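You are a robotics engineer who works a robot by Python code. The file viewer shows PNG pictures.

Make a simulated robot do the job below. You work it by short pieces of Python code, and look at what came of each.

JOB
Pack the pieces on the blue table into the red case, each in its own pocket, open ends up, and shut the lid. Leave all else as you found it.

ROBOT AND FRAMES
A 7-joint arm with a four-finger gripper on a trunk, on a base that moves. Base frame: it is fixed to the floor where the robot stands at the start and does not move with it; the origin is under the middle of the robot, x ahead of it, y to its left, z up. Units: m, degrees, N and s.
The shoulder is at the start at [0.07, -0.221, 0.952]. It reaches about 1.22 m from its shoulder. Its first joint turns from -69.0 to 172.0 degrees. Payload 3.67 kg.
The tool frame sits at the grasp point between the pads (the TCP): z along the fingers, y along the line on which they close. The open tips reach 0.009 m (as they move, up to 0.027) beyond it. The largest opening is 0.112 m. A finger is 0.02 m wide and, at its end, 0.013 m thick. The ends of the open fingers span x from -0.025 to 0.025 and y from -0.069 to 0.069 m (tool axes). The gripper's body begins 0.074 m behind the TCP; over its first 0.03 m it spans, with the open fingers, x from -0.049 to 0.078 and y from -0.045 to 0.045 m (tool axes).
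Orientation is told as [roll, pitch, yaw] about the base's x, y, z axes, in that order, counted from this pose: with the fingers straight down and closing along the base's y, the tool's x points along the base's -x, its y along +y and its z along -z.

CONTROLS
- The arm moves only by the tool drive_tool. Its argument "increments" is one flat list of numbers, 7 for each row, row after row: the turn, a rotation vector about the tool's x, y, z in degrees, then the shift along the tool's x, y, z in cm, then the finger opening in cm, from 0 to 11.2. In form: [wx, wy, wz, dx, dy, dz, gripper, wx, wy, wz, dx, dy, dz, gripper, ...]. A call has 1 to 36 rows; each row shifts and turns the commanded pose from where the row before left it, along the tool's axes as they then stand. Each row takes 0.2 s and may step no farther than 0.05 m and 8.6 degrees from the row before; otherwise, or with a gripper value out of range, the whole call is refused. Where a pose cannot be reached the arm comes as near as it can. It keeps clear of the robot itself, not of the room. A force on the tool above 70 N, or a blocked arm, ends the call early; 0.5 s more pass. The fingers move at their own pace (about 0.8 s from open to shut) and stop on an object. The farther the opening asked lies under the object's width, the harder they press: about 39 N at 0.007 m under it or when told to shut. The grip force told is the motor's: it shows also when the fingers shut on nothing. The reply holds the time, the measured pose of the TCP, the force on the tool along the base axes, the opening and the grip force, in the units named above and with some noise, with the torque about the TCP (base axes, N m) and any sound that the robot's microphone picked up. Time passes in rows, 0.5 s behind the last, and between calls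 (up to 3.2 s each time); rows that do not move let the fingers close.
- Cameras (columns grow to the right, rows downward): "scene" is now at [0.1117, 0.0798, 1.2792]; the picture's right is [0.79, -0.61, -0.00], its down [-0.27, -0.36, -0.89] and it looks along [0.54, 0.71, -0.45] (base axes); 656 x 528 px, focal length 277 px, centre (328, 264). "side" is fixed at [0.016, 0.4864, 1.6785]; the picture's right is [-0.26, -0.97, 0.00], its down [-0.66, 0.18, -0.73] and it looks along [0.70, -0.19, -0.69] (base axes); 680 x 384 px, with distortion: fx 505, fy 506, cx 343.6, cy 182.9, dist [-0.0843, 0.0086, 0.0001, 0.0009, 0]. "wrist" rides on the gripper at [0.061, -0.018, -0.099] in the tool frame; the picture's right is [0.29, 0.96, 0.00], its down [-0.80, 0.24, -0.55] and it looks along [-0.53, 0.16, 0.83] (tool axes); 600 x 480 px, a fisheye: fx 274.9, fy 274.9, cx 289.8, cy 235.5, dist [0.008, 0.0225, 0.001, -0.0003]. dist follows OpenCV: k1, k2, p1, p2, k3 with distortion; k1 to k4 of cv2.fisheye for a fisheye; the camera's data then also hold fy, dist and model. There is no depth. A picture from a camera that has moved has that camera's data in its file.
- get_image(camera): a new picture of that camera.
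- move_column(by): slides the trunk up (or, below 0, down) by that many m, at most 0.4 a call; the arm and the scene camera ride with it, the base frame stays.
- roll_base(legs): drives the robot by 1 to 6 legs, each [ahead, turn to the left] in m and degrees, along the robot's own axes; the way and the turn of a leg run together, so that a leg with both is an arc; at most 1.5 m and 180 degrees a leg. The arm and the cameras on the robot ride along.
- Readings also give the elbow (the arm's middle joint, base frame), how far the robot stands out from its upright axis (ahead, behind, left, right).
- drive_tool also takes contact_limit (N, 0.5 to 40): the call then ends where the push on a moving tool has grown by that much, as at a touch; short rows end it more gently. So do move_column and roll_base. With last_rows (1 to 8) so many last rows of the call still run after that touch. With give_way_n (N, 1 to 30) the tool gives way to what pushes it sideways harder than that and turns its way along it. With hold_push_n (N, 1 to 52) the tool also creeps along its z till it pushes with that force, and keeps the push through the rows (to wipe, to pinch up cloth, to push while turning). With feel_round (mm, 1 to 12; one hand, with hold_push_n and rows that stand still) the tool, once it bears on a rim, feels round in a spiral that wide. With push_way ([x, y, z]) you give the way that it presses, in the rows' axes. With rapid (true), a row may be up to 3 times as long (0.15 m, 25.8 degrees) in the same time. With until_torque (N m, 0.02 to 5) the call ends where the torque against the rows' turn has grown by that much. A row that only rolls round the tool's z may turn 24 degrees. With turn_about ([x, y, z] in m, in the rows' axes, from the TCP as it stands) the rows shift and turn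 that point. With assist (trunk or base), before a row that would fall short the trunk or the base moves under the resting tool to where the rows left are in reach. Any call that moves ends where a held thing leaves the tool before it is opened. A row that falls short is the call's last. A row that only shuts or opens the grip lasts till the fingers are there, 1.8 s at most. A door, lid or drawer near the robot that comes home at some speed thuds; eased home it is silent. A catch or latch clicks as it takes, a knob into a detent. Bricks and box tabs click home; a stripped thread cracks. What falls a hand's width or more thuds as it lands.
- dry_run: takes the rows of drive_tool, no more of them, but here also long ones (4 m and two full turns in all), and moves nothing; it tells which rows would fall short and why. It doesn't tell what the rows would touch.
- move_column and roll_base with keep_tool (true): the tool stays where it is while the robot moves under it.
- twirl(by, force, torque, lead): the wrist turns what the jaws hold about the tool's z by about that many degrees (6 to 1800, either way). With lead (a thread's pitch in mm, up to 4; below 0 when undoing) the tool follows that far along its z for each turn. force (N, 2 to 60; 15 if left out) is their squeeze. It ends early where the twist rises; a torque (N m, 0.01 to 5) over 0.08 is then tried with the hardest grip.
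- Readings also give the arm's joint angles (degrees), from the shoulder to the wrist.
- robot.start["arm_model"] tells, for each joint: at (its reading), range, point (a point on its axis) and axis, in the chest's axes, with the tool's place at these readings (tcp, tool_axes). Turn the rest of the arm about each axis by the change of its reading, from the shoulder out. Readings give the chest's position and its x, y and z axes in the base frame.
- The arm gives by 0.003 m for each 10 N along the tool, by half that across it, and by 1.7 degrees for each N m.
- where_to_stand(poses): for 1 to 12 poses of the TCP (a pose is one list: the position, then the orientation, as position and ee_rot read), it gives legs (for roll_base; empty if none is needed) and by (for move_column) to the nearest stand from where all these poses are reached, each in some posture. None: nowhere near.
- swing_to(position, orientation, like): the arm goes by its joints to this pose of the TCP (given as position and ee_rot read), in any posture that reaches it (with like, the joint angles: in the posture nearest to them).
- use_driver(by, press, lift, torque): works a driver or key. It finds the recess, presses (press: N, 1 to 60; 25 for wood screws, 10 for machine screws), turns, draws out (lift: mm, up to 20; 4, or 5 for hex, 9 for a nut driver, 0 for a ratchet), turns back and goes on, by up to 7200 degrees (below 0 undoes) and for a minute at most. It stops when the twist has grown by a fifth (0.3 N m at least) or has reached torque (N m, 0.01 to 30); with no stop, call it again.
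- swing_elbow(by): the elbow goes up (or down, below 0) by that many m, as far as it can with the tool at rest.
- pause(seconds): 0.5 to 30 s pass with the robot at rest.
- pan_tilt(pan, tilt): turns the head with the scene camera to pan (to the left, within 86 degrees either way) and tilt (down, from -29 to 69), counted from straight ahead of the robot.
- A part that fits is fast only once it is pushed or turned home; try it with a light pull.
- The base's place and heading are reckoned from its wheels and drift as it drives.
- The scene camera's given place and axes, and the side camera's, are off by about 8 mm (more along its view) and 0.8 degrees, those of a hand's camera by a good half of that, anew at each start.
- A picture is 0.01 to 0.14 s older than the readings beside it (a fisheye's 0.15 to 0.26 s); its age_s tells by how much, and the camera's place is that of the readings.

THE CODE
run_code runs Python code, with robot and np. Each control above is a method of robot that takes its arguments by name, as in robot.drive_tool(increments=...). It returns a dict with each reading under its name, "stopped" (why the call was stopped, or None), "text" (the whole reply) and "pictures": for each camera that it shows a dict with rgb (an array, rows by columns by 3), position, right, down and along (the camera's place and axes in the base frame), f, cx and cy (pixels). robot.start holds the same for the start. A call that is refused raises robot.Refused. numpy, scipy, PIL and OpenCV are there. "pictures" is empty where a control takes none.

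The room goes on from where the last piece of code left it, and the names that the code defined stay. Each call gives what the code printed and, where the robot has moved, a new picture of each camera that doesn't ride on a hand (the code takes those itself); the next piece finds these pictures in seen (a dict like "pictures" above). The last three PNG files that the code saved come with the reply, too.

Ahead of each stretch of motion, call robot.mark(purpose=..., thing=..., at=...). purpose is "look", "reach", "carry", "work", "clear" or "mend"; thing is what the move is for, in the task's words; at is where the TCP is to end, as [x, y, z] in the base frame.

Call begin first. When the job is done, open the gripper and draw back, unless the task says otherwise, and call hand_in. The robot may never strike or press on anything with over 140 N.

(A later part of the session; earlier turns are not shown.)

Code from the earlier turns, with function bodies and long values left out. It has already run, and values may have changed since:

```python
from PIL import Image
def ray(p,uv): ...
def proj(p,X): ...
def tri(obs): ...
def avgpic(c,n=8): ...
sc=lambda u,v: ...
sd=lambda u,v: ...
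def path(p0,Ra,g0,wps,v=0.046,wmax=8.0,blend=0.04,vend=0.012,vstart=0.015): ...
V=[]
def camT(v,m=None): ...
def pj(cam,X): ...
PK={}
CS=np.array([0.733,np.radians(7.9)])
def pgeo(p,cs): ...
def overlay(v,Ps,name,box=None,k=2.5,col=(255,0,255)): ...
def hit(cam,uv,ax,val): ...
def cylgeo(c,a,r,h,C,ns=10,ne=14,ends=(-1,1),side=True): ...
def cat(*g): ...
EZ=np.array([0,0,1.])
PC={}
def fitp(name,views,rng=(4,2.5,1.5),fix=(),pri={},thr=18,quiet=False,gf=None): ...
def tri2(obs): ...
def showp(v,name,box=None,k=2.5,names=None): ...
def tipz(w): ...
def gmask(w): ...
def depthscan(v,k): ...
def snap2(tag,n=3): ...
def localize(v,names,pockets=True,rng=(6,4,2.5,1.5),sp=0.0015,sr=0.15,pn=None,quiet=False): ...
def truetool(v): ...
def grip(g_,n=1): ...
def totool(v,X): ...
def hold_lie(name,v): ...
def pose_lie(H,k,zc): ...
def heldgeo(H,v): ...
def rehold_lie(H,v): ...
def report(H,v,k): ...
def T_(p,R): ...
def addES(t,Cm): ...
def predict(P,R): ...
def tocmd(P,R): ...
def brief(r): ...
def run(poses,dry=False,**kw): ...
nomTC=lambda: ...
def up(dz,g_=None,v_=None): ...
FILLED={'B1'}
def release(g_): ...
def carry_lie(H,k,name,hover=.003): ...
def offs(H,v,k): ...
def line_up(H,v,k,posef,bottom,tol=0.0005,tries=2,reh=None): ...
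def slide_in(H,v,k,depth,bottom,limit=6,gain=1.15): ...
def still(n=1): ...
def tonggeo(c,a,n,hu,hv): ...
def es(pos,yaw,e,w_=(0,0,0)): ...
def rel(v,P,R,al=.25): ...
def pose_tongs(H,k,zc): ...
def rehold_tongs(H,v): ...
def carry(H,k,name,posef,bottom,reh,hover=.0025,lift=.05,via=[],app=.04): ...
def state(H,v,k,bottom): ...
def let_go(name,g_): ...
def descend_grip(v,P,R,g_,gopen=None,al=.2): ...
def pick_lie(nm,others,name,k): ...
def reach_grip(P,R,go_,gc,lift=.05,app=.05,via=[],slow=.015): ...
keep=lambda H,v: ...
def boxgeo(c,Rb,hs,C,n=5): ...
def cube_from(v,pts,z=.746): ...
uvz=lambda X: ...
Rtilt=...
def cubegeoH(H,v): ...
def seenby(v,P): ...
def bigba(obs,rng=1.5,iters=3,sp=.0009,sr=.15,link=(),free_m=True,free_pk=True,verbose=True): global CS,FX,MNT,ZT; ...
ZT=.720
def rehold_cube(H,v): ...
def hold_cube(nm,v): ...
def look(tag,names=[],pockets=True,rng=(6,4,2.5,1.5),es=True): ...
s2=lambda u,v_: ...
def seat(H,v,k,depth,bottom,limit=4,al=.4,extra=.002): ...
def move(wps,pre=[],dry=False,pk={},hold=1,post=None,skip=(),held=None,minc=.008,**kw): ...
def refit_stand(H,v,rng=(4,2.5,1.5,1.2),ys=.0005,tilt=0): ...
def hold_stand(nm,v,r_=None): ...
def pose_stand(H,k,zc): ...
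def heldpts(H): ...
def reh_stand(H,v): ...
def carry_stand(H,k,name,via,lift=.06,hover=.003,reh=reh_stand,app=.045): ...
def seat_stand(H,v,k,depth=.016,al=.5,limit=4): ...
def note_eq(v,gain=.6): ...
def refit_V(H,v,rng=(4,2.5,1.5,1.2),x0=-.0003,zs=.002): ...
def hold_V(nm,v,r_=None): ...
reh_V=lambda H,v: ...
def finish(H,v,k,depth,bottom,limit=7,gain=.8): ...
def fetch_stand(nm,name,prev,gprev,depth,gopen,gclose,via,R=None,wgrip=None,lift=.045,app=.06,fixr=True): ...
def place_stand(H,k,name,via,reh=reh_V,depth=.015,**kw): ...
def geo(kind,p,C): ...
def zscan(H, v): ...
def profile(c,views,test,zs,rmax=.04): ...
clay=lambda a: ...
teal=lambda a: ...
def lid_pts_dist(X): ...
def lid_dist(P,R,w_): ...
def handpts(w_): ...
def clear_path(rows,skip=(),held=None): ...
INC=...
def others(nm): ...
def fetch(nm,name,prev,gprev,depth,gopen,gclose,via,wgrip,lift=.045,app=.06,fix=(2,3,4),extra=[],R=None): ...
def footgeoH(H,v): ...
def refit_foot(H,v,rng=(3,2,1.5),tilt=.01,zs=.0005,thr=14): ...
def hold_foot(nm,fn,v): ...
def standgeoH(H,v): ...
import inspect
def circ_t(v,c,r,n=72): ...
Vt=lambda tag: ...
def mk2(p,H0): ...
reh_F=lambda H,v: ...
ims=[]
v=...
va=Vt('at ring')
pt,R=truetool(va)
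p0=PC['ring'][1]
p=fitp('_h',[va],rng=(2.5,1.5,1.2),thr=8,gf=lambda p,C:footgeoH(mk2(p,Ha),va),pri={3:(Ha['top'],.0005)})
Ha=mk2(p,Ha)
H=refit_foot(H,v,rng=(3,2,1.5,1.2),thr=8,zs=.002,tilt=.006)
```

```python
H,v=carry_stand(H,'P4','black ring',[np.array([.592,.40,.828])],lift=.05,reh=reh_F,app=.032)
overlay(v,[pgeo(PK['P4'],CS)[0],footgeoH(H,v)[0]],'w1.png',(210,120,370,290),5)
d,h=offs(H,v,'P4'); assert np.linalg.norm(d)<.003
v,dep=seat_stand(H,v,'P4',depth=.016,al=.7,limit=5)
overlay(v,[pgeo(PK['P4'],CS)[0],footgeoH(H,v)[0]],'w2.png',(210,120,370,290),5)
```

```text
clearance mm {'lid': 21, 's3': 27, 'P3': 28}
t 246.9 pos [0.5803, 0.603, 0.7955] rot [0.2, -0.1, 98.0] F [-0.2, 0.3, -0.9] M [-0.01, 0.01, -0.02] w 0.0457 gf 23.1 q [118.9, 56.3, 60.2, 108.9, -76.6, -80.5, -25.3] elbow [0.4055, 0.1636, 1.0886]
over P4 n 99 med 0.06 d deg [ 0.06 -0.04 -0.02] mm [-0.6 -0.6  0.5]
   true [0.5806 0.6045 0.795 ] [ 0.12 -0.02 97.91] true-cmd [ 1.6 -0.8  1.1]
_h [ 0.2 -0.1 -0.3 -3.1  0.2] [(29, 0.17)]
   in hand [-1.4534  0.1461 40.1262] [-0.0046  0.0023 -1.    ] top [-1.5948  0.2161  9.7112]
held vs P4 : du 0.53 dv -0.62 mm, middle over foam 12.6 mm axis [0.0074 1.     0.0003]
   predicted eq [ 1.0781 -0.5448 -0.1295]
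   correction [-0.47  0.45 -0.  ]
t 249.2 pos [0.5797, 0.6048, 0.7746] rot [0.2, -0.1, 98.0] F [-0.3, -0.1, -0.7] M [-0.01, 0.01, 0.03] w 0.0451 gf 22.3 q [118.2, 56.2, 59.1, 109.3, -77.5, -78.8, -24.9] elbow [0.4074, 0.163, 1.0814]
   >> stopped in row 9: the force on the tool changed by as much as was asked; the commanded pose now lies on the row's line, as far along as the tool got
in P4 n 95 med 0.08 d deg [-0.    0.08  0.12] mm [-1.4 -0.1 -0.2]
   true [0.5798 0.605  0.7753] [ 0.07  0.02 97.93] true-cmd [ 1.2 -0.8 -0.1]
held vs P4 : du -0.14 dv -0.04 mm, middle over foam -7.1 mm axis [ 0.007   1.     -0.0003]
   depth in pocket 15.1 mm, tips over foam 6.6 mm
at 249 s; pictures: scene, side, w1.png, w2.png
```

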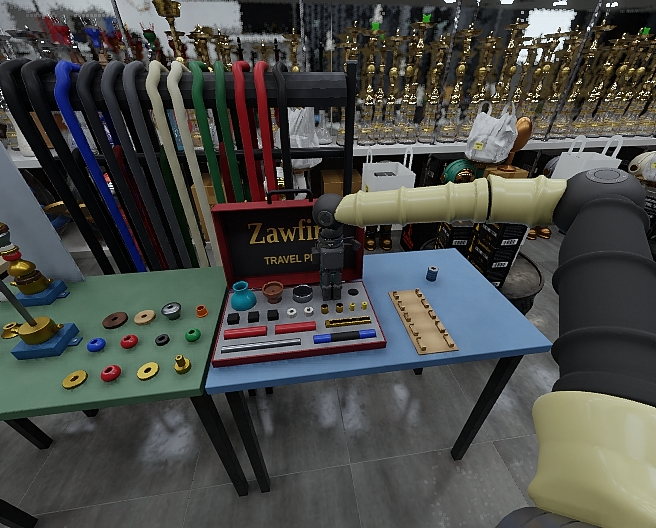

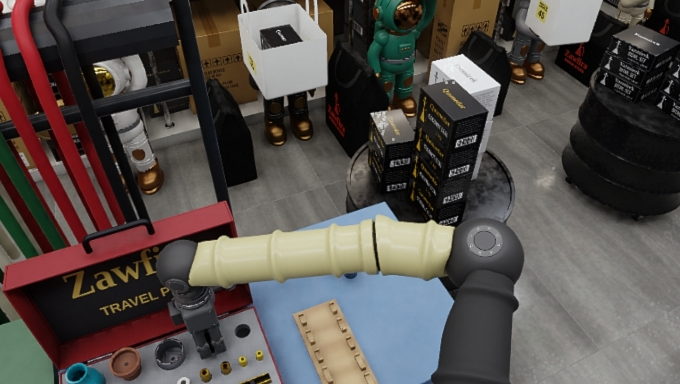

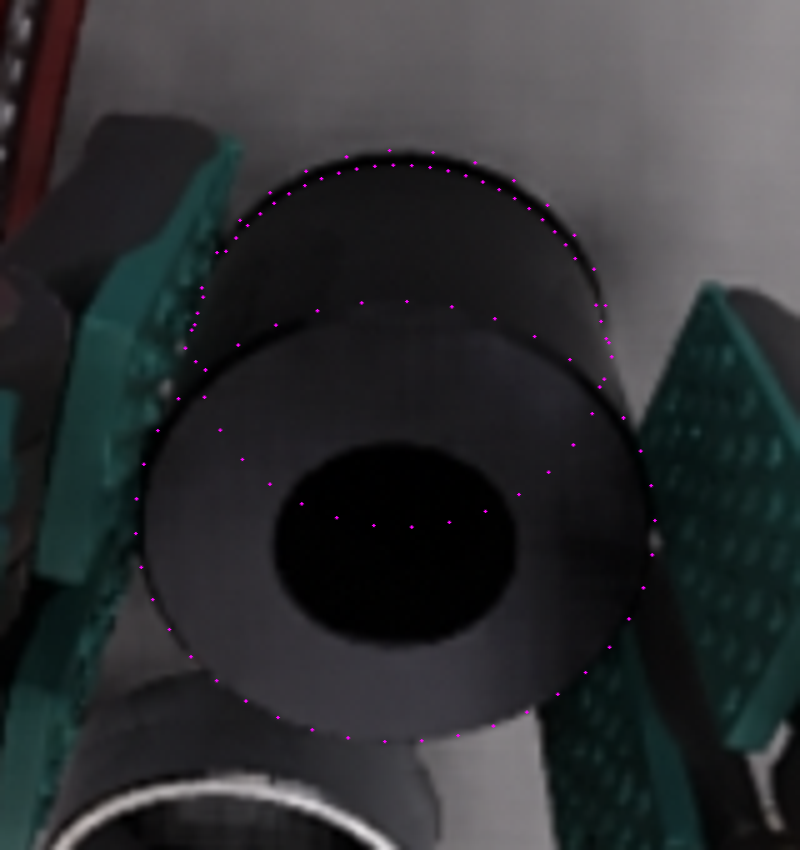

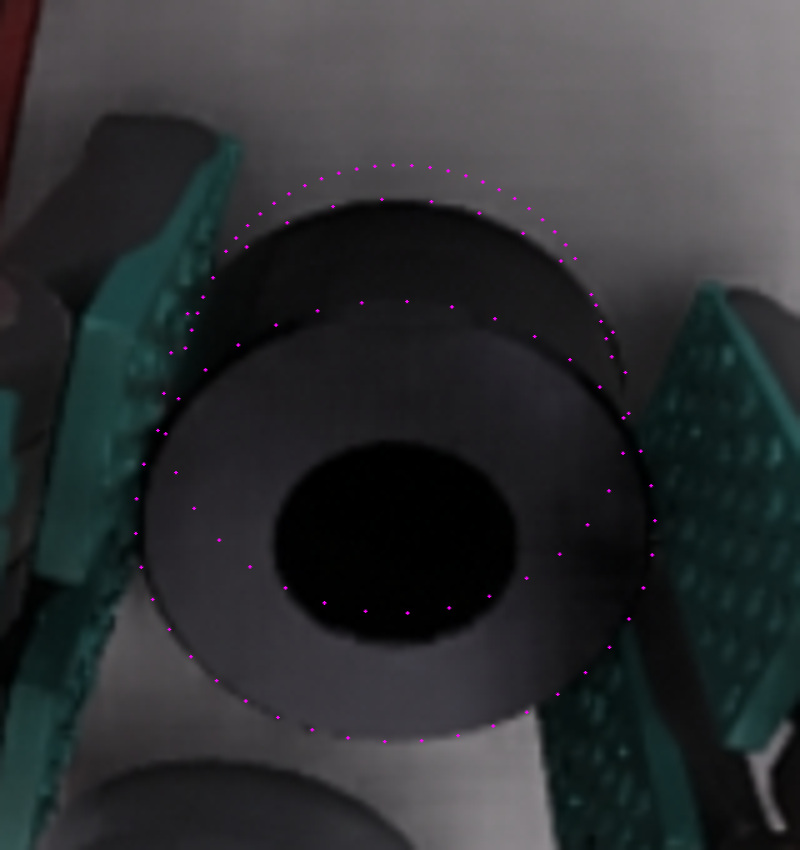

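```python
note_eq(v); FILLED.add('P4')
v=fetch('diff','steel diffuser','black ring',.057,.016,.046,.0235,[np.array([.598,.49,.828]),np.array([.665,.33,.826])],.029,lift=.037,app=.042,fix=(2,3,4))
INC['P4']=np.r_[PK['P4'][:2],.766,.024]
va=Vt('at diff'); pt,R=truetool(va); p0=PC['diff'][1]
Ha=dict(name='diff',c=totool(va,np.r_[p0[:2],ZT+.008]),n=EZ@R,a=np.array([-1.,0,0]),r=.0153,h=.008,top=p0[2]-ZT-.008,rt=.0153)
PC['_h']=('x',np.r_[0,0,.0153,Ha['top'],.0153]); p=fitp('_h',[va],rng=(2.5,1.5,1.2),thr=8,gf=lambda p,C:footgeoH(mk2(p,Ha),va),pri={3:(Ha['top'],.0005)}); Ha=mk2(p,Ha); print(Ha)
overlay(va,[footgeoH(Ha,va)[0]],'w2.png',(230,140,350,260),7)
H=dict(Ha,c=np.array([-.0005,0,Ha['c'][2]-.0015]),n=np.array([0,0,-1.])); H=refit_foot(H,v,rng=(3,2,1.5,1.2),thr=8,zs=.002,tilt=.006)
overlay(v,[footgeoH(H,v)[0]],'w1.png',(230,140,350,260),7)
```

```text
clearance mm {'lid': 11, 's3': 20}
16 rows: every row is in reach
t 249.9 pos [0.5795, 0.6051, 0.7747] rot [0.3, -0.1, 98.0] F [0.9, 0.1, 0.3] M [0.0, -0.05, 0.01] w 0.0565 gf 0.0 q [118.2, 56.1, 59.1, 109.3, -77.4, -78.7, -24.9] elbow [0.4101, 0.1647, 1.0822]
   >> mean force: [0.16, 0.05, -0.65]
   clearance mm {'lid': 11, 's3': 20}
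t 254.2 pos [0.6856, 0.2817, 0.7741] rot [0.0, 0.0, 98.4] F [0.0, -1.2, 0.1] M [0.02, -0.01, -0.03] w 0.0456 gf 0.1 q [126.5, 79.4, 52.8, 95.6, -84.0, -88.3, -59.0] elbow [0.2882, 0.0033, 1.0081]
   lean 0.0023
at diff n 45 med 0.25 d deg [ 0.05 -0.02 -0.  ] mm [-0.1 -0.8 -0.5]
diff [686.1 280.7 759.4  15.3 718.4] [(46, 0.26)]
   true [0.6861 0.2809 0.7729] true-cmd [-0.4  0.   3. ] piece off the middle mm [ 0.0329 -0.2063  0.    ] dz 2.2198413761793656
t 255.2 pos [0.6854, 0.2819, 0.7739] rot [-0.1, -0.1, 98.4] F [0.7, -0.3, 2.3] M [-0.03, -0.03, 0.02] w 0.0292 gf 23.8 q [126.5, 79.5, 52.8, 95.6, -84.0, -88.1, -59.2] elbow [0.2897, 0.0074, 1.0065]
   >> mean force: [0.41, 0.56, 1.0]
   true [0.6858 0.2811 0.7728] [-0.165  -0.0071 98.4573]
_h [-0.4 -0.2 15.6 32.2 15.6] [(71, 0.18)]
{'name': 'diff', 'c': array([-0.0003, -0.0001,  0.0464]), 'n': array([ 0.0013, -0.0012, -1.    ]), 'a': array([-1.,  0.,  0.]), 'r': np.float64(0.015622839409548403), 'h': 0.008, 'top': np.float64(0.032249777566778416), 'rt': np.float64(0.015551528816498964)}
_h [  2.6  -0.2  -2.  -10.9   5.2] [(33, 0.22)]
   in hand [ 2.0563 -0.1843 42.8841] [-0.0109  0.0052 -0.9999] top [ 1.7045 -0.0158 10.6367]
at 255 s; pictures: scene, side, w2.png, w1.png
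```

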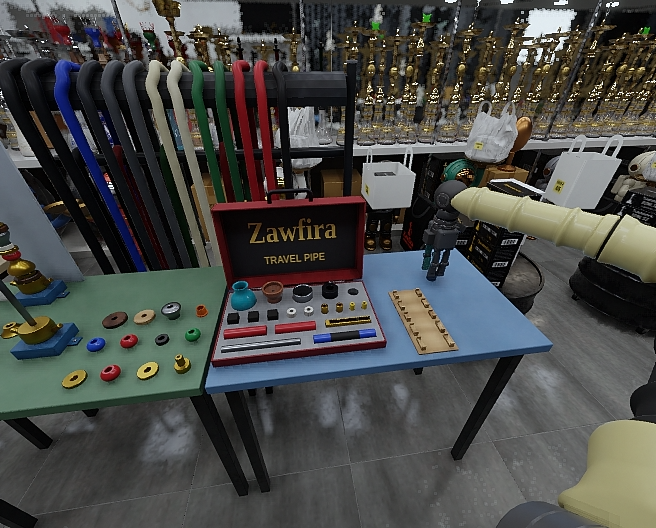

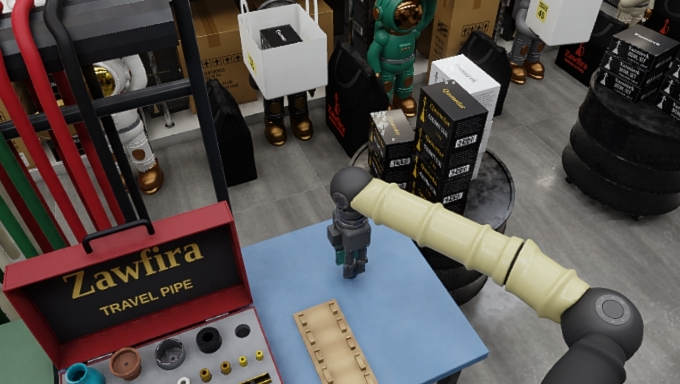

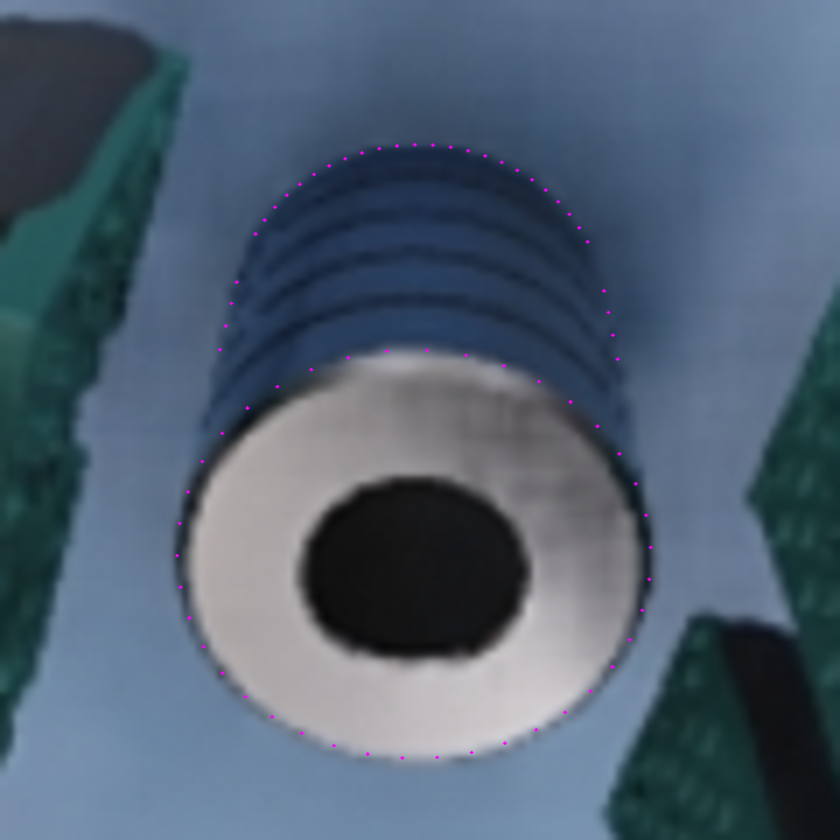

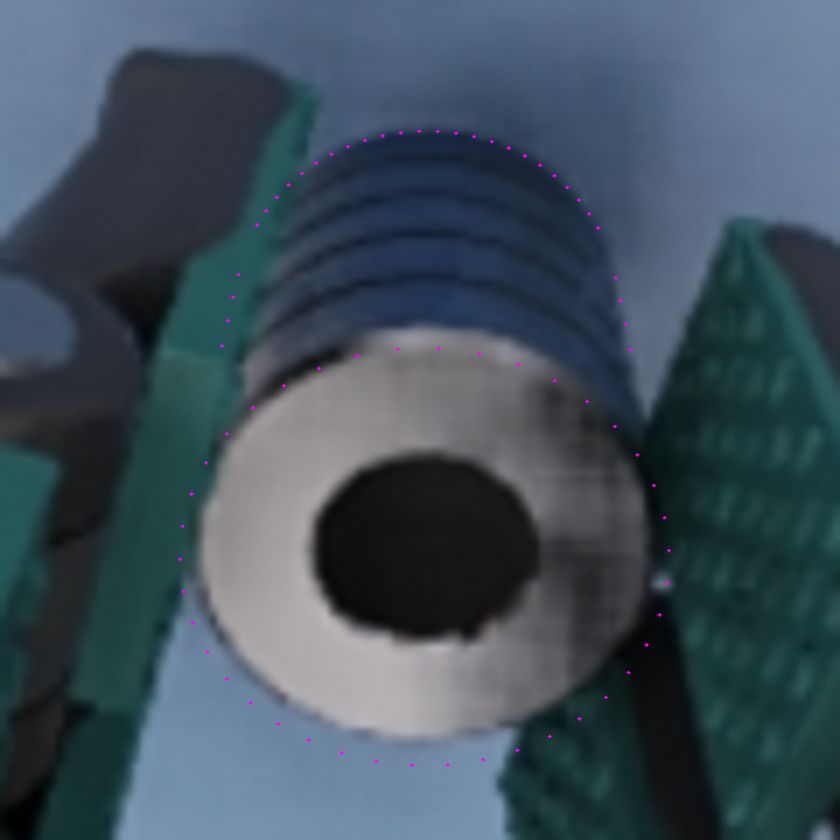

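```python
for x0,dz in ((.0011,0),(.0005,.001),(0,.002)):
    H=dict(Ha,c=np.array([x0,.0001,Ha['c'][2]+dz]),n=np.array([0,0,-1.])); H=refit_foot(H,v,rng=(1.5,1.2,1.0,1.0),thr=8,zs=.002,tilt=.006)
H=dict(Ha,c=np.array([.0008,.0001,Ha['c'][2]+.0005]),n=np.array([0,0,-1.])); H=refit_foot(H,v,rng=(1.5,1.2,1.0,1.0),thr=8,zs=.002,tilt=.006)
overlay(v,[footgeoH(H,v)[0]],'w1.png',(230,140,350,260),7)
```

```text
_h [-0.4  0.3  1.8  1.4 -0.7] [(45, 0.11)]
   in hand [ 0.6532  0.4125 48.1603] [ 0.0014 -0.0007 -1.    ] top [ 0.6977  0.3911 15.9106]
_h [ 0.1  0.3  0.8  1.3 -0.7] [(45, 0.12)]
   in hand [ 0.639   0.4185 48.1994] [ 0.0013 -0.0007 -1.    ] top [ 0.6795  0.3961 15.9496]
_h [ 0.6  0.3 -0.1  1.1 -0.8] [(45, 0.12)]
   in hand [ 0.6214  0.4245 48.25  ] [ 0.0011 -0.0008 -1.    ] top [ 0.6572  0.4003 16.0003]
_h [-0.2  0.3  1.3  1.3 -0.7] [(45, 0.11)]
   in hand [ 0.645   0.4158 48.1838] [ 0.0013 -0.0007 -1.    ] top [ 0.6872  0.3935 15.9341]
at 255 s; pictures: w1.png
```

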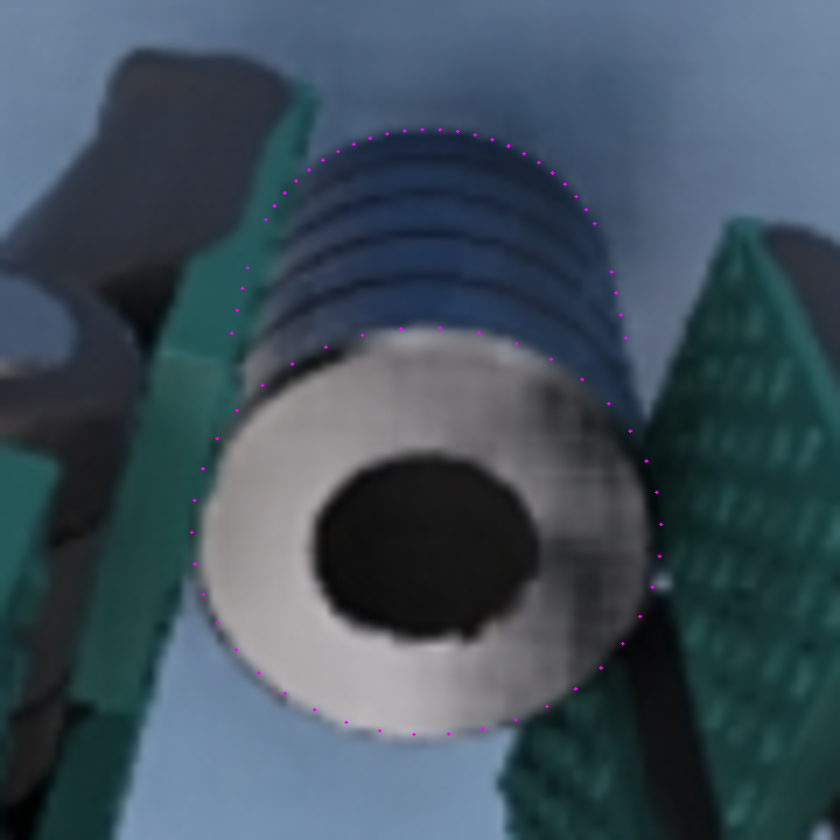

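```python
reh_F=lambda H,v:refit_foot(H,v,rng=(1.5,1.2,1.0),thr=8,zs=.0007,tilt=.006)
H,v=carry_stand(H,'P5','steel diffuser',[np.array([.635,.36,.832]),np.array([.597,.465,.834])],lift=.05,reh=reh_F,app=.03)
overlay(v,[pgeo(PK['P5'],CS)[0],footgeoH(H,v)[0]],'w1.png',(225,130,355,260),6)
```

```text
clearance mm {'lid': 20, 'P4': 20}
t 259.0 pos [0.5907, 0.5403, 0.8015] rot [0.0, -0.1, 98.4] F [0.5, 0.3, -0.4] M [-0.01, -0.04, -0.02] w 0.0292 gf 23.5 q [121.7, 62.8, 58.5, 110.0, -77.7, -82.7, -30.5] elbow [0.3787, 0.113, 1.0765]
over P5 n 69 med 0.07 d deg [-0.01 -0.02  0.11] mm [-0.5  0.2  1.2]
   true [0.5895 0.5416 0.8022] [-0.01 -0.13 98.32] true-cmd [0.9 1.  0.7]
_h [ 0.4 -0.2 -0.9 -2.7 -0.7] [(40, 0.17)]
   in hand [ 1.0329  0.2151 47.3276] [-0.0014 -0.0014 -1.    ] top [ 0.9866  0.1715 15.0779]
held vs P5 : du 0.23 dv 1.44 mm, middle over foam 12.6 mm axis [0.0002 1.     0.0023]
   predicted eq [ 1.0455 -0.6716 -0.0517]
at 259 s; pictures: scene, side, w1.png
```

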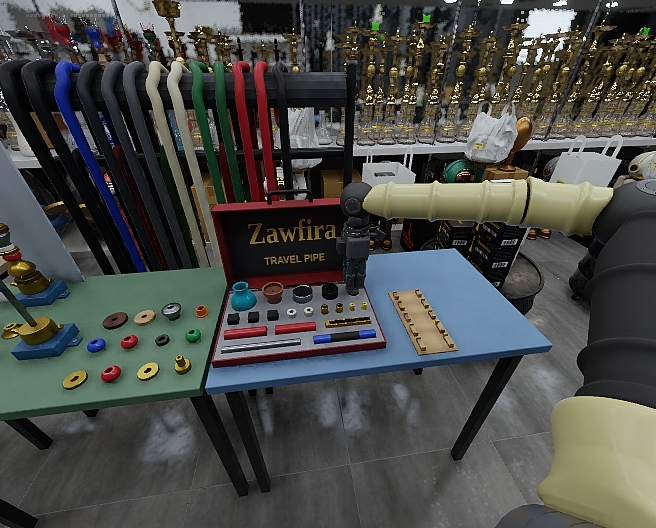

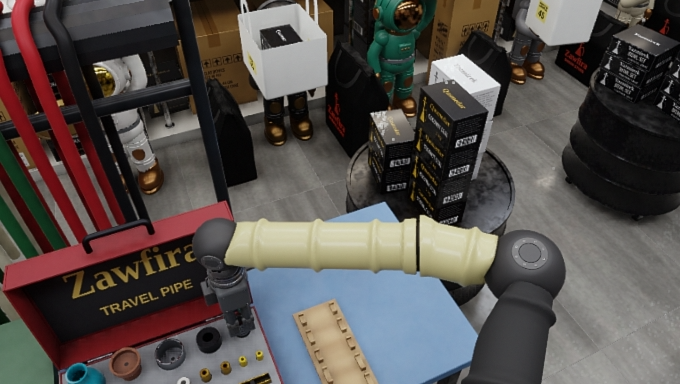

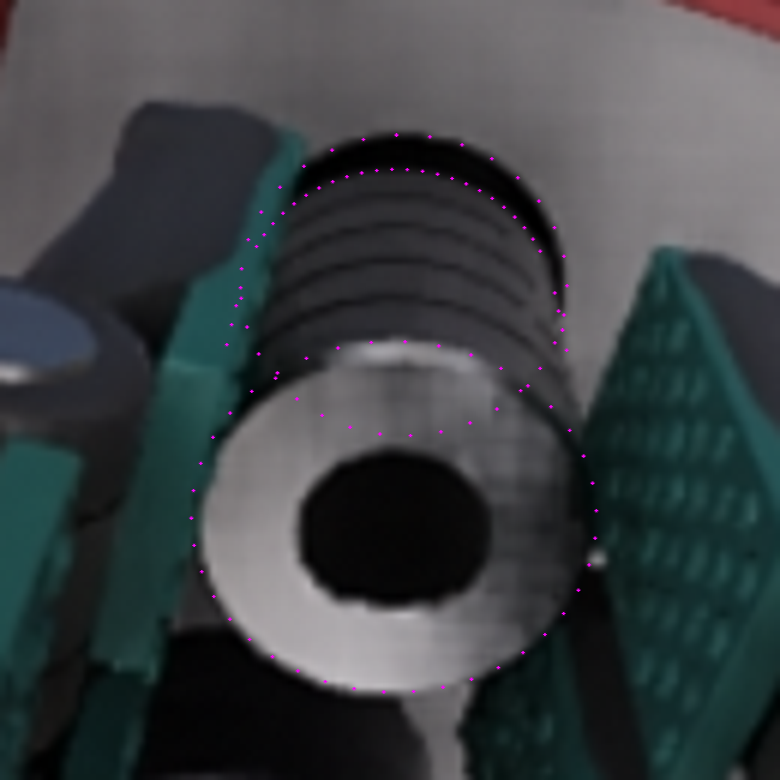

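```python
v,dep=seat_stand(H,v,'P5',depth=.016,al=.5,limit=5)
overlay(v,[pgeo(PK['P5'],CS)[0],footgeoH(H,v)[0]],'w2.png',(225,130,355,260),6)
```

```text
correction [-0.12 -0.63 -0.  ]
t 260.9 pos [0.5883, 0.5387, 0.7966] rot [0.0, -0.1, 98.4] F [0.0, 0.2, -0.9] M [0.0, 0.02, 0.02] w 0.0292 gf 22.1 q [121.7, 63.0, 58.0, 110.3, -78.0, -82.3, -30.5] elbow [0.3744, 0.1091, 1.077]
   >> stopped in row 7: the force on the tool changed by as much as was asked; the commanded pose now lies on the row's line, as far along as the tool got
in P5 n 58 med 0.07 d deg [-0.03 -0.    0.09] mm [ 0.3 -0.7 -0.8]
   true [0.5888 0.5384 0.7967] [-0.01 -0.06 98.28] true-cmd [ 0.2 -1.6 -0. ]
held vs P5 : du -0.97 dv -1.67 mm, middle over foam 7.1 mm axis [0.001 1.    0.001]
   depth in pocket 0.9 mm, tips over foam 27.2 mm
at 261 s; pictures: scene, side, w2.png
```

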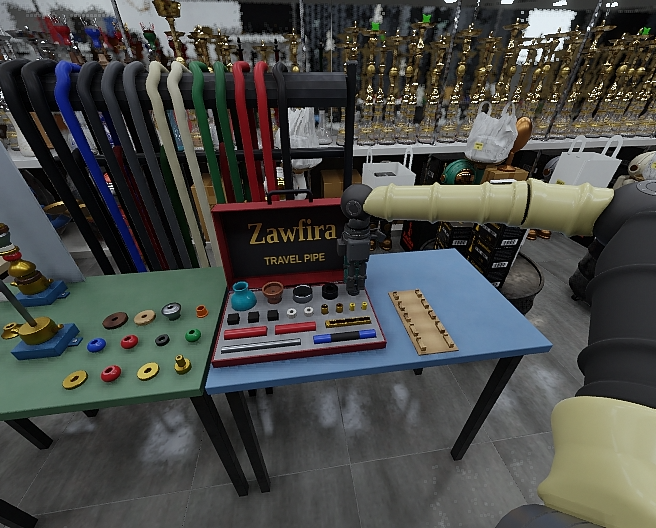

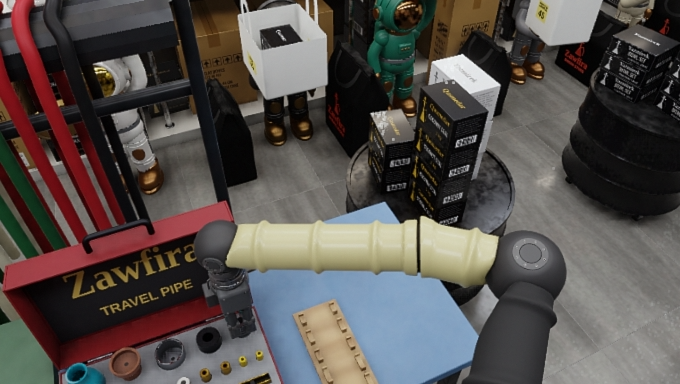

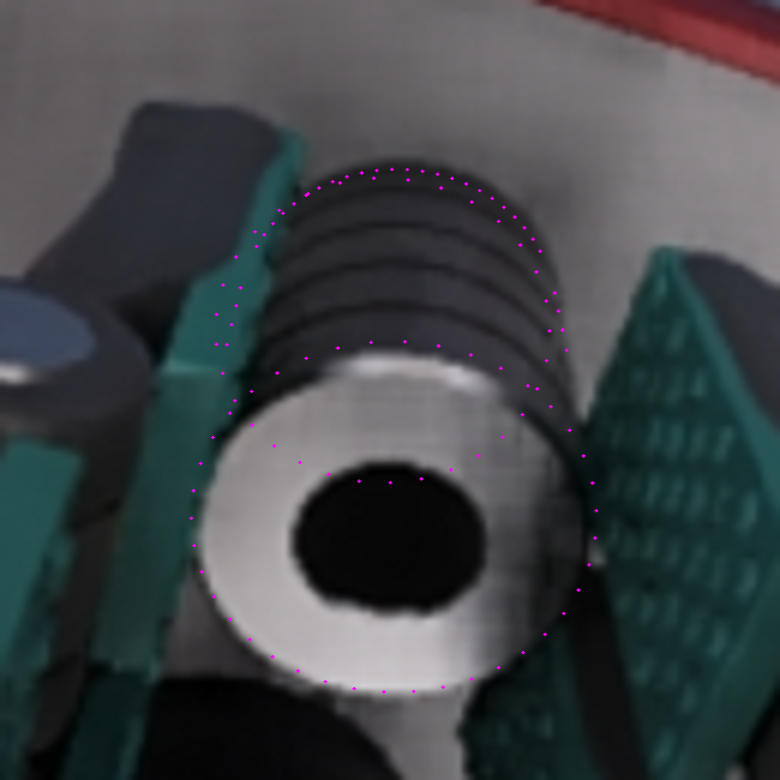

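```python
v=look('rim P5',rng=(4,2.5,1.5),es=False)
for nx in (-.02,-.04,-.06):
    H2=dict(H,c=H['c']+[.0005,0,-.0005],n=np.array([nx,0,-1.])/np.hypot(nx,1)); H2=refit_foot(H2,v,rng=(2,1.5,1.2,1.0),thr=8,zs=.001,tilt=.03)
H2=dict(H,c=H['c']+[.0005,0,-.0005],n=np.array([-.04,0,-1.])/np.hypot(.04,1)); H2=refit_foot(H2,v,rng=(2,1.5,1.2,1.0),thr=8,zs=.001,tilt=.03)
state(H2,v,'P5',H2['h'])
overlay(v,[pgeo(PK['P5'],CS)[0],footgeoH(H2,v)[0]],'w2.png',(225,130,355,260),7)
```

```text
rim P5 n 58 med 0.07 d deg [-0.03 -0.    0.09] mm [ 0.3 -0.7 -0.8]
   true [0.5888 0.5384 0.7967] [-0.01 -0.06 98.27] true-cmd [ 0.2 -1.6 -0. ]
_h [  0.4   0.   -0.  -23.7   4. ] [(41, 0.17)]
   in hand [ 1.9608  0.224  46.8122] [-0.0437  0.004  -0.999 ] top [ 0.5517  0.3514 14.5935]
_h [ 0.4  0.   0.2 -7.   1.9] [(41, 0.16)]
   in hand [ 1.9263  0.2249 46.9815] [-0.0469  0.0019 -0.9989] top [ 0.413   0.2857 14.7673]
_h [0.4 0.  0.3 9.9 0.9] [(41, 0.15)]
   in hand [ 1.8965  0.2304 47.1419] [-0.05    0.0009 -0.9987] top [ 0.2847  0.2606 14.9325]
_h [ 0.4  0.   0.2 -7.   1.9] [(41, 0.16)]
   in hand [ 1.9263  0.2249 46.9815] [-0.0469  0.0019 -0.9989] top [ 0.413   0.2857 14.7673]
held vs P5 : du -0.98 dv -2.56 mm, middle over foam 7.5 mm axis [0.001 1.    0.001]
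   depth in pocket 0.5 mm, tips over foam 27.2 mm
at 261 s; pictures: w2.png
```

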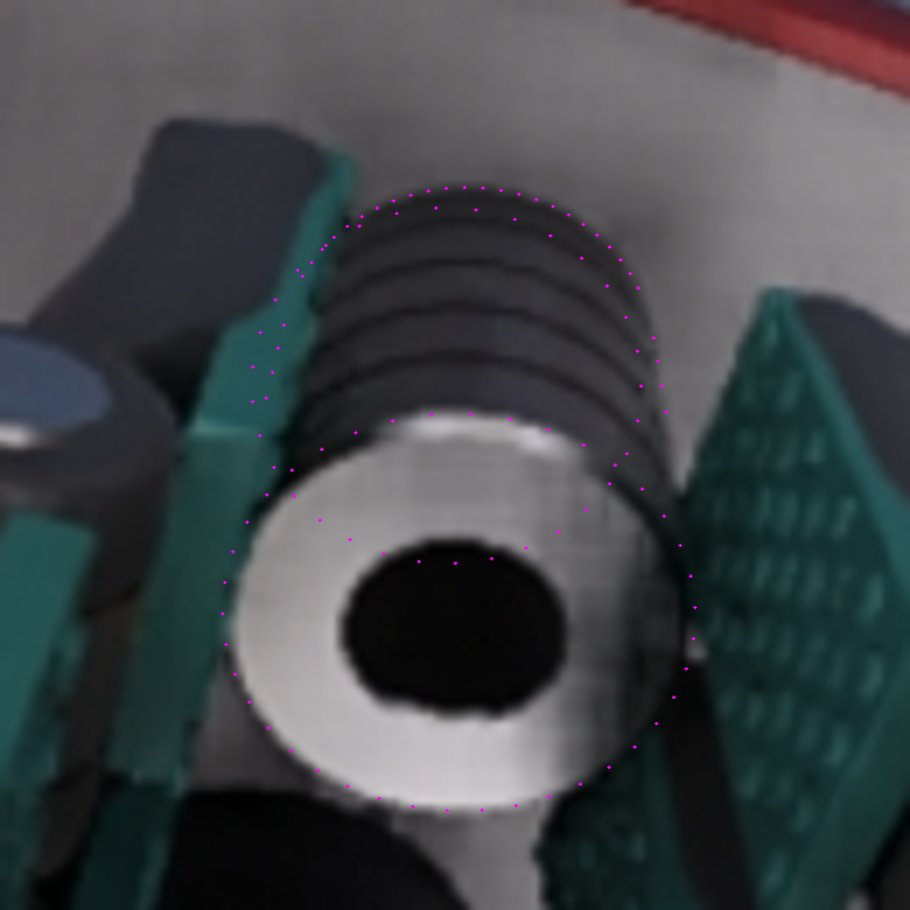

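```python
H=H2; robot.mark(purpose='carry',thing='steel diffuser',at=list(np.r_[PK['P5'][:2],.782]))
v=slide_in(H,v,'P5',.016,H['h'],limit=6,gain=1.15); dep=state(H,v,'P5',H['h'])
overlay(v,[pgeo(PK['P5'],CS)[0],footgeoH(H,v)[0]],'w2.png',(225,130,355,260),7)
```

```text
t 263.1 pos [0.5905, 0.541, 0.7828] rot [0.0, 0.0, 98.4] F [0.2, -2.5, 1.9] M [-0.04, -0.02, -0.01] w 0.0292 gf 22.6 q [120.9, 62.4, 57.2, 110.3, -78.7, -80.8, -30.1] elbow [0.3819, 0.1151, 1.0727]
in P5 n 59 med 0.06 d deg [0.08 0.01 0.11] mm [ 0.4 -1.4  0.1]
   true [0.59   0.542  0.7826] [-0.1   0.04 98.27] true-cmd [ 0.8 -0.6  2.8]
held vs P5 : du 0.79 dv 0.79 mm, middle over foam -6.6 mm axis [ 0.0011  1.     -0.0007]
   depth in pocket 14.6 mm, tips over foam 13.1 mm
at 263 s; pictures: scene, side, w2.png
```

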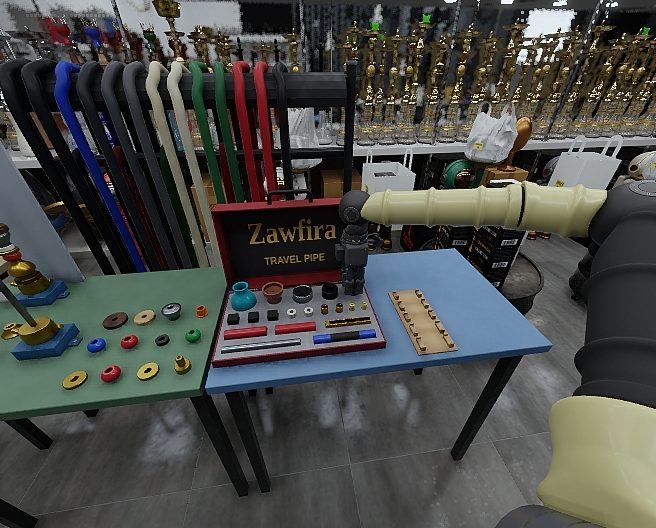

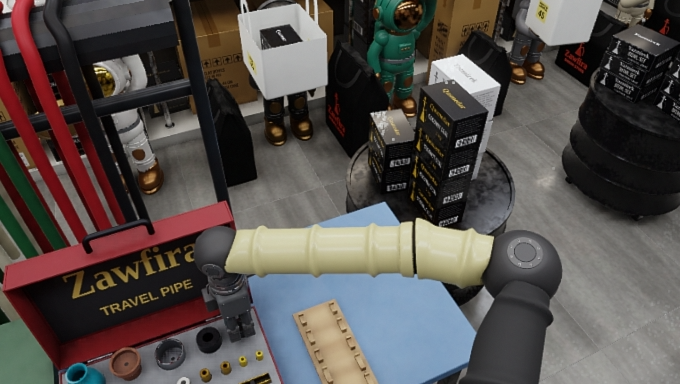

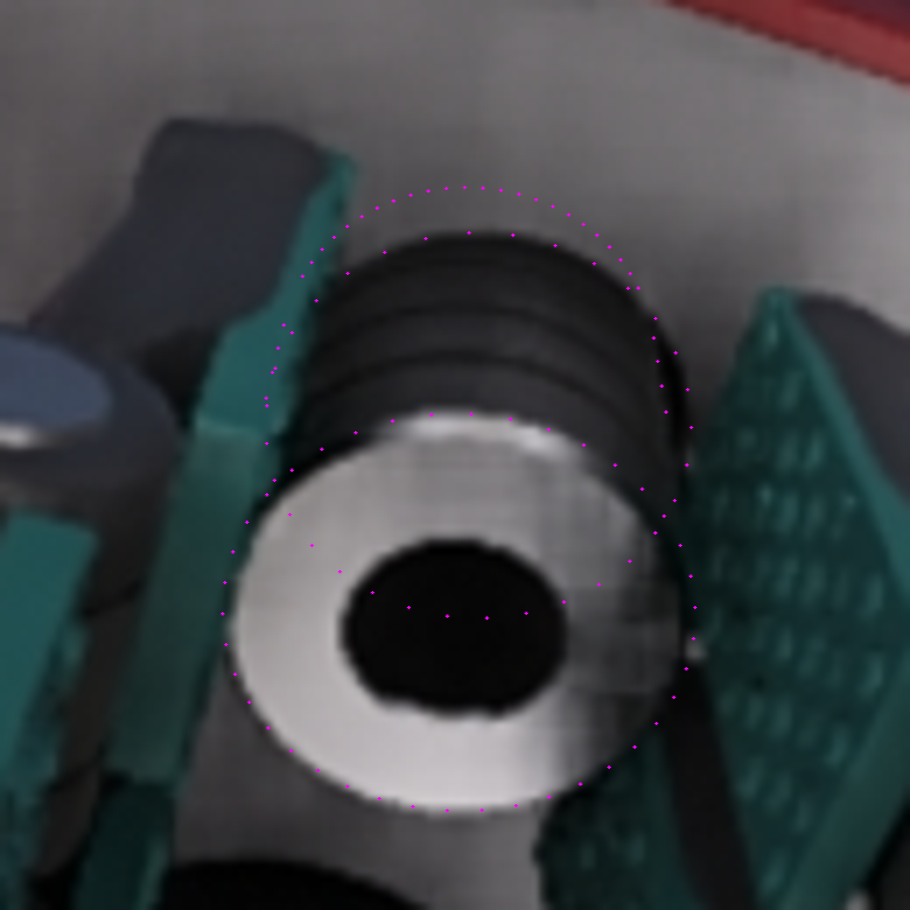

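```python
FILLED.add('P5')
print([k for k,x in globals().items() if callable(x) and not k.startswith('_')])
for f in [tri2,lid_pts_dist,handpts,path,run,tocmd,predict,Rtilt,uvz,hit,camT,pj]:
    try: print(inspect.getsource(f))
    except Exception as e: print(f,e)
print([(i,x.get('tag')) for i,x in enumerate(V)])
```

```text
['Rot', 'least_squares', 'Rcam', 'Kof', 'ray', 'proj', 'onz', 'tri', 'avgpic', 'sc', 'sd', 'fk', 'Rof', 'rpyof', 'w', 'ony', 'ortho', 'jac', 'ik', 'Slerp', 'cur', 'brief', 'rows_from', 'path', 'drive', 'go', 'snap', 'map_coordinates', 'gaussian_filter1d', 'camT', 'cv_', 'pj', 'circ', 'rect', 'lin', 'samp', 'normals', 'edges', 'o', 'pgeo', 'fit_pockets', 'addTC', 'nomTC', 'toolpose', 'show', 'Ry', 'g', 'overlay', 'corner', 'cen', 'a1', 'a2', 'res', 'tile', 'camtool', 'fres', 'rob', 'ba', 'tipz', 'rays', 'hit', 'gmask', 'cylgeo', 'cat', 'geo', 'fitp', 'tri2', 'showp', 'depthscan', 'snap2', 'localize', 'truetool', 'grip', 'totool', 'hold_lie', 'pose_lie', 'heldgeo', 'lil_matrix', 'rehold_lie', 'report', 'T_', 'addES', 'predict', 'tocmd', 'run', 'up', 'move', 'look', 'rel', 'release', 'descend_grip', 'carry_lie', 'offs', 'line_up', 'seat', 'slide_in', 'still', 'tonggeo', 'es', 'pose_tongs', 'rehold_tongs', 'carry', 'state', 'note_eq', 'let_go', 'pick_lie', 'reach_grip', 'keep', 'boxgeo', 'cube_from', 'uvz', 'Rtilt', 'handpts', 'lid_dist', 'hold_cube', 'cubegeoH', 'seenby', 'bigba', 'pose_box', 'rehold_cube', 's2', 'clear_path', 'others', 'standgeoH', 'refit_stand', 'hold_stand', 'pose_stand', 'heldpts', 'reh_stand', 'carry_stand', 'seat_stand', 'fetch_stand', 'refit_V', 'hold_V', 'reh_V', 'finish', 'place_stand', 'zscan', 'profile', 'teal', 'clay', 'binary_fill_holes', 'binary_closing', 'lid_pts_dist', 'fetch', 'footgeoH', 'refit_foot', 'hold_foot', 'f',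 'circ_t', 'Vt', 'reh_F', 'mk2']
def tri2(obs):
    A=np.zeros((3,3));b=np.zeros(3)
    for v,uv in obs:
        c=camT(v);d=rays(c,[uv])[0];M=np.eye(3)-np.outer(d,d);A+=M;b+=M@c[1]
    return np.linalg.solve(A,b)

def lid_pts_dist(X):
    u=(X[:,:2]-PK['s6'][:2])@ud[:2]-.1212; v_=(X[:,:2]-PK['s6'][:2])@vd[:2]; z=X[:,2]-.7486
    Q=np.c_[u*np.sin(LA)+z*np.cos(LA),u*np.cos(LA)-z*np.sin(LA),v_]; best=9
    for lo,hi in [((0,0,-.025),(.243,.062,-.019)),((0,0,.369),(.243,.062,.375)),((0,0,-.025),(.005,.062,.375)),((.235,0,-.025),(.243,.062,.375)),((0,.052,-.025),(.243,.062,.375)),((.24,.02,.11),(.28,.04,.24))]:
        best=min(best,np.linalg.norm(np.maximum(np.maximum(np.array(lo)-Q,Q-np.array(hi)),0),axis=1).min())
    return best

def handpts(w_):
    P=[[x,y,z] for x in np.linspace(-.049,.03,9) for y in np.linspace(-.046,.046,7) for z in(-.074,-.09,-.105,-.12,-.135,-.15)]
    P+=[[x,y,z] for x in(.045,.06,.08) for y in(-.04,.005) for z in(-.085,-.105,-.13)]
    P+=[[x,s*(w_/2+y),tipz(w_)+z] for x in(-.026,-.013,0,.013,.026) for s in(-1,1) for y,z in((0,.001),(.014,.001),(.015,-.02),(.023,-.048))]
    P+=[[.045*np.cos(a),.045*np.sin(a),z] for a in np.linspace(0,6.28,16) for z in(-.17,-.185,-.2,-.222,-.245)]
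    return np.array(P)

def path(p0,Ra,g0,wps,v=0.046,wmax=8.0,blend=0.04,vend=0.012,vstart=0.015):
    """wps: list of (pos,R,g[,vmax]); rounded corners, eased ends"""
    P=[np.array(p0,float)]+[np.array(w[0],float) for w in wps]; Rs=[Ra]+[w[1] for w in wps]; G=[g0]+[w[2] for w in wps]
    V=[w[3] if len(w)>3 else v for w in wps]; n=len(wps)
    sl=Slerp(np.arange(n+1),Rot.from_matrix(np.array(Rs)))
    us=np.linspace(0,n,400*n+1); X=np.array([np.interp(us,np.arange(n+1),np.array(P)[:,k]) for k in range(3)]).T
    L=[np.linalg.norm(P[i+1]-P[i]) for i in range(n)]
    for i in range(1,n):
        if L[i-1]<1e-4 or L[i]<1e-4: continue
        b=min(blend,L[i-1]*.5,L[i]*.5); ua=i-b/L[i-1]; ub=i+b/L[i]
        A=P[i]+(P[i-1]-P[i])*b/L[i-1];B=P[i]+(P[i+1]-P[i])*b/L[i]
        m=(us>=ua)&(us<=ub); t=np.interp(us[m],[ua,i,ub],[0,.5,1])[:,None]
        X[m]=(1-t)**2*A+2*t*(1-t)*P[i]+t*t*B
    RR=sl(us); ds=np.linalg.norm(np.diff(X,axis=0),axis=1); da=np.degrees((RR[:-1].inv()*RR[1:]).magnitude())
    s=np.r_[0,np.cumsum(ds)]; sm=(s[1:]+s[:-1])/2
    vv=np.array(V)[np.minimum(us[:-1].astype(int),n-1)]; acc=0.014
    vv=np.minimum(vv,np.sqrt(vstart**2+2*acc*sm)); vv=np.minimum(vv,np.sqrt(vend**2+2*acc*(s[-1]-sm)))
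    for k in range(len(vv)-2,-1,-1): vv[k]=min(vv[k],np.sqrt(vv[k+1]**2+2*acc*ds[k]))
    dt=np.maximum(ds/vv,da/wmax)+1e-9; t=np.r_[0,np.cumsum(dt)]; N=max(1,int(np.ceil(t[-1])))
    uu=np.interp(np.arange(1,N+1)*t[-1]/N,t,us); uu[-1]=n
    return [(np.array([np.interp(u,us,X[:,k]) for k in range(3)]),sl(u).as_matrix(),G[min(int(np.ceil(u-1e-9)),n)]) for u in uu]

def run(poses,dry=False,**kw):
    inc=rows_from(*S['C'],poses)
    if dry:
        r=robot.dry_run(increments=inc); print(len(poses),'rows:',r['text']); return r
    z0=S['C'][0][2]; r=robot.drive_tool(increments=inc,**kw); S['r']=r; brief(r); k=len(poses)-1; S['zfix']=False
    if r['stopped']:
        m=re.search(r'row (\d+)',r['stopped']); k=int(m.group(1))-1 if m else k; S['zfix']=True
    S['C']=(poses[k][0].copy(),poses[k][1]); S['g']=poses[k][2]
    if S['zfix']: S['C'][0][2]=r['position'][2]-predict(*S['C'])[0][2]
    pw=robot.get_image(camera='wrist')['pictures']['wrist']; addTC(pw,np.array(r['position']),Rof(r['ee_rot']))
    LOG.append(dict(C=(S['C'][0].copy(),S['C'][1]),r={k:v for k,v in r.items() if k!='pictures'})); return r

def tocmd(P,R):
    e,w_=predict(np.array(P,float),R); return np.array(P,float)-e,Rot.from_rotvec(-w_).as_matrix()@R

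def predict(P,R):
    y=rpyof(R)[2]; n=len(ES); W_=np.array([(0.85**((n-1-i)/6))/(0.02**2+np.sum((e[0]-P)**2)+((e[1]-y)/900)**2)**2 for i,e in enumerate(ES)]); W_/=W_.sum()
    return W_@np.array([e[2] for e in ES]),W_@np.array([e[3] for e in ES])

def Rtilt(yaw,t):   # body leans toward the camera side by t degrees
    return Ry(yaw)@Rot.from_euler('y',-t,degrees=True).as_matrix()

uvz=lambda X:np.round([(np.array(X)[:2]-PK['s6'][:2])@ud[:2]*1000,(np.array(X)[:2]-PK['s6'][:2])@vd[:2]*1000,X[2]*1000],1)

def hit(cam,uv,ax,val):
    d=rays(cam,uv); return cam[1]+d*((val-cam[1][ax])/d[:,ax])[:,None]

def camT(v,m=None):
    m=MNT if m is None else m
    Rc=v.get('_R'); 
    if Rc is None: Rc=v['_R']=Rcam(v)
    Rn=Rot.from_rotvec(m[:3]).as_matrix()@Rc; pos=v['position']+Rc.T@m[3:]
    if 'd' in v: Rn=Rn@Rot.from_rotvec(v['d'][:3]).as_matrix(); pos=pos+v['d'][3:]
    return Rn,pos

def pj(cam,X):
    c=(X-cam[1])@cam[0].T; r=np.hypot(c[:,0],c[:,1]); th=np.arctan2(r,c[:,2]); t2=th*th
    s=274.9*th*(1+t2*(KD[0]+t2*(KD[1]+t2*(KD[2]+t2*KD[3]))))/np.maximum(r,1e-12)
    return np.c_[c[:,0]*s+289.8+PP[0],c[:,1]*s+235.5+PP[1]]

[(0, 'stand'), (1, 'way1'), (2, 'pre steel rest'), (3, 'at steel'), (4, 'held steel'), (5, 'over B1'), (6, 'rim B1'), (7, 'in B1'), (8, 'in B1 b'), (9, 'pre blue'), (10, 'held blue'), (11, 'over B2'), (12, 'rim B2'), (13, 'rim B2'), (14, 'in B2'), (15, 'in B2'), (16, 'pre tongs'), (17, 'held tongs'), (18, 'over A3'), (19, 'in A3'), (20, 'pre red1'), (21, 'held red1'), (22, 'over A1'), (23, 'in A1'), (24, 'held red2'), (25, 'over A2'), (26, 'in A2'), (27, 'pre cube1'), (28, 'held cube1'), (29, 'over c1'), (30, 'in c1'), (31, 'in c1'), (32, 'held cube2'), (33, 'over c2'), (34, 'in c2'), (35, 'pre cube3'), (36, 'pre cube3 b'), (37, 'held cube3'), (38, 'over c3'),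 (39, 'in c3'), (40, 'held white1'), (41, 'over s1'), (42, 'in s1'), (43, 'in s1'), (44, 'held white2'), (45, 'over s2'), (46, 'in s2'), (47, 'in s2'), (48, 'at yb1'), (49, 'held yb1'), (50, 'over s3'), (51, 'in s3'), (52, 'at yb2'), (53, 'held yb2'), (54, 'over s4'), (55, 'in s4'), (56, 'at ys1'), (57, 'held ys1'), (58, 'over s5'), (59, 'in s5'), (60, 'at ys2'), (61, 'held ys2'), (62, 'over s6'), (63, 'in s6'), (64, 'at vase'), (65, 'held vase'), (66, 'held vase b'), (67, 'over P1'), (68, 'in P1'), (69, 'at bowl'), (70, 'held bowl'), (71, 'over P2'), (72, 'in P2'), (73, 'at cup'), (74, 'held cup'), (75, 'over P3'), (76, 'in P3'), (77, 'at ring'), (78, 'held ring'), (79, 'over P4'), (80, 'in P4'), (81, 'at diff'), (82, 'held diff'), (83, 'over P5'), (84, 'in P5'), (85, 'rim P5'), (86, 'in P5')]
at 263 s; pictures: none, as the robot has not moved
```

```python
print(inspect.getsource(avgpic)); 
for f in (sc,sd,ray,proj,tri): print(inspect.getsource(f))
a=avgpic('scene',8); b=avgpic('side',8)
print(type(a), a.keys() if isinstance(a,dict) else a.shape)
A=a['rgb'] if isinstance(a,dict) else a; B=b['rgb'] if isinstance(b,dict) else b
Image.fromarray(A).crop((190,170,400,385)).resize((1050,1075),Image.BICUBIC).save('a.png')
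Image.fromarray(B).crop((0,180,300,384)).resize((1200,816),Image.BICUBIC).save('b.png')
Image.fromarray(np.vstack([np.hstack([V[0]['rgb'],V[1]['rgb']]),np.hstack([V[2]['rgb'],V[9]['rgb']])])).save('c.png')
```

```text
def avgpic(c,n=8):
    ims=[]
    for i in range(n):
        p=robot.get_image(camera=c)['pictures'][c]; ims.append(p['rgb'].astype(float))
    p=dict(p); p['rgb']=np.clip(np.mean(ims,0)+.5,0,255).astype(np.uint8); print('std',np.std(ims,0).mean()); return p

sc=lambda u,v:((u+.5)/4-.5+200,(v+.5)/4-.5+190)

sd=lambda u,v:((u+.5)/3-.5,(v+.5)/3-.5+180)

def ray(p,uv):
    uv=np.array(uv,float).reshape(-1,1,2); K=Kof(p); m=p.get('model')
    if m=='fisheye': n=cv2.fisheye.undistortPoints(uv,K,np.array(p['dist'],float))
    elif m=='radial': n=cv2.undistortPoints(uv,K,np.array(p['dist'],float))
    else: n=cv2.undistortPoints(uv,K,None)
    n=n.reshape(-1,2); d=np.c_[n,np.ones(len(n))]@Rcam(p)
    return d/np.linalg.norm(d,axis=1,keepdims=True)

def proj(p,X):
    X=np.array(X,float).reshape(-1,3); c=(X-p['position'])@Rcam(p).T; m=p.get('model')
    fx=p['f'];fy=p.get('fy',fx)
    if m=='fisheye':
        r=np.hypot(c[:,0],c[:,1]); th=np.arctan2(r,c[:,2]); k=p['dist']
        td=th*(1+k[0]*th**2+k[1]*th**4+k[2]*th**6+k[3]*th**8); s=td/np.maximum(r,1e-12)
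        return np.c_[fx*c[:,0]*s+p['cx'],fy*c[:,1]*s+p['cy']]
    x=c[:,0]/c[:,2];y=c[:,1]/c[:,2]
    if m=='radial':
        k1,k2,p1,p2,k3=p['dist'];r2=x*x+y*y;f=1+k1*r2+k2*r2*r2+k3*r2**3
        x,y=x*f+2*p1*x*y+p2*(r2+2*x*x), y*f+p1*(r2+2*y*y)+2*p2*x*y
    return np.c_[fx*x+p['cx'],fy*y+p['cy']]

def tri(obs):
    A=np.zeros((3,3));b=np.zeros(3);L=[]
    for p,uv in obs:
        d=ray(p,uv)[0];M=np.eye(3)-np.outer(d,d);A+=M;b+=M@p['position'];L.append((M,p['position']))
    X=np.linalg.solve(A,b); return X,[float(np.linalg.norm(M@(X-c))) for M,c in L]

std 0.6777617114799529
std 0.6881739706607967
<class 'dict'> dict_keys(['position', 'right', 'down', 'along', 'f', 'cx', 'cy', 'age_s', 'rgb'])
at 263 s; pictures: a.png, b.png, c.png
```

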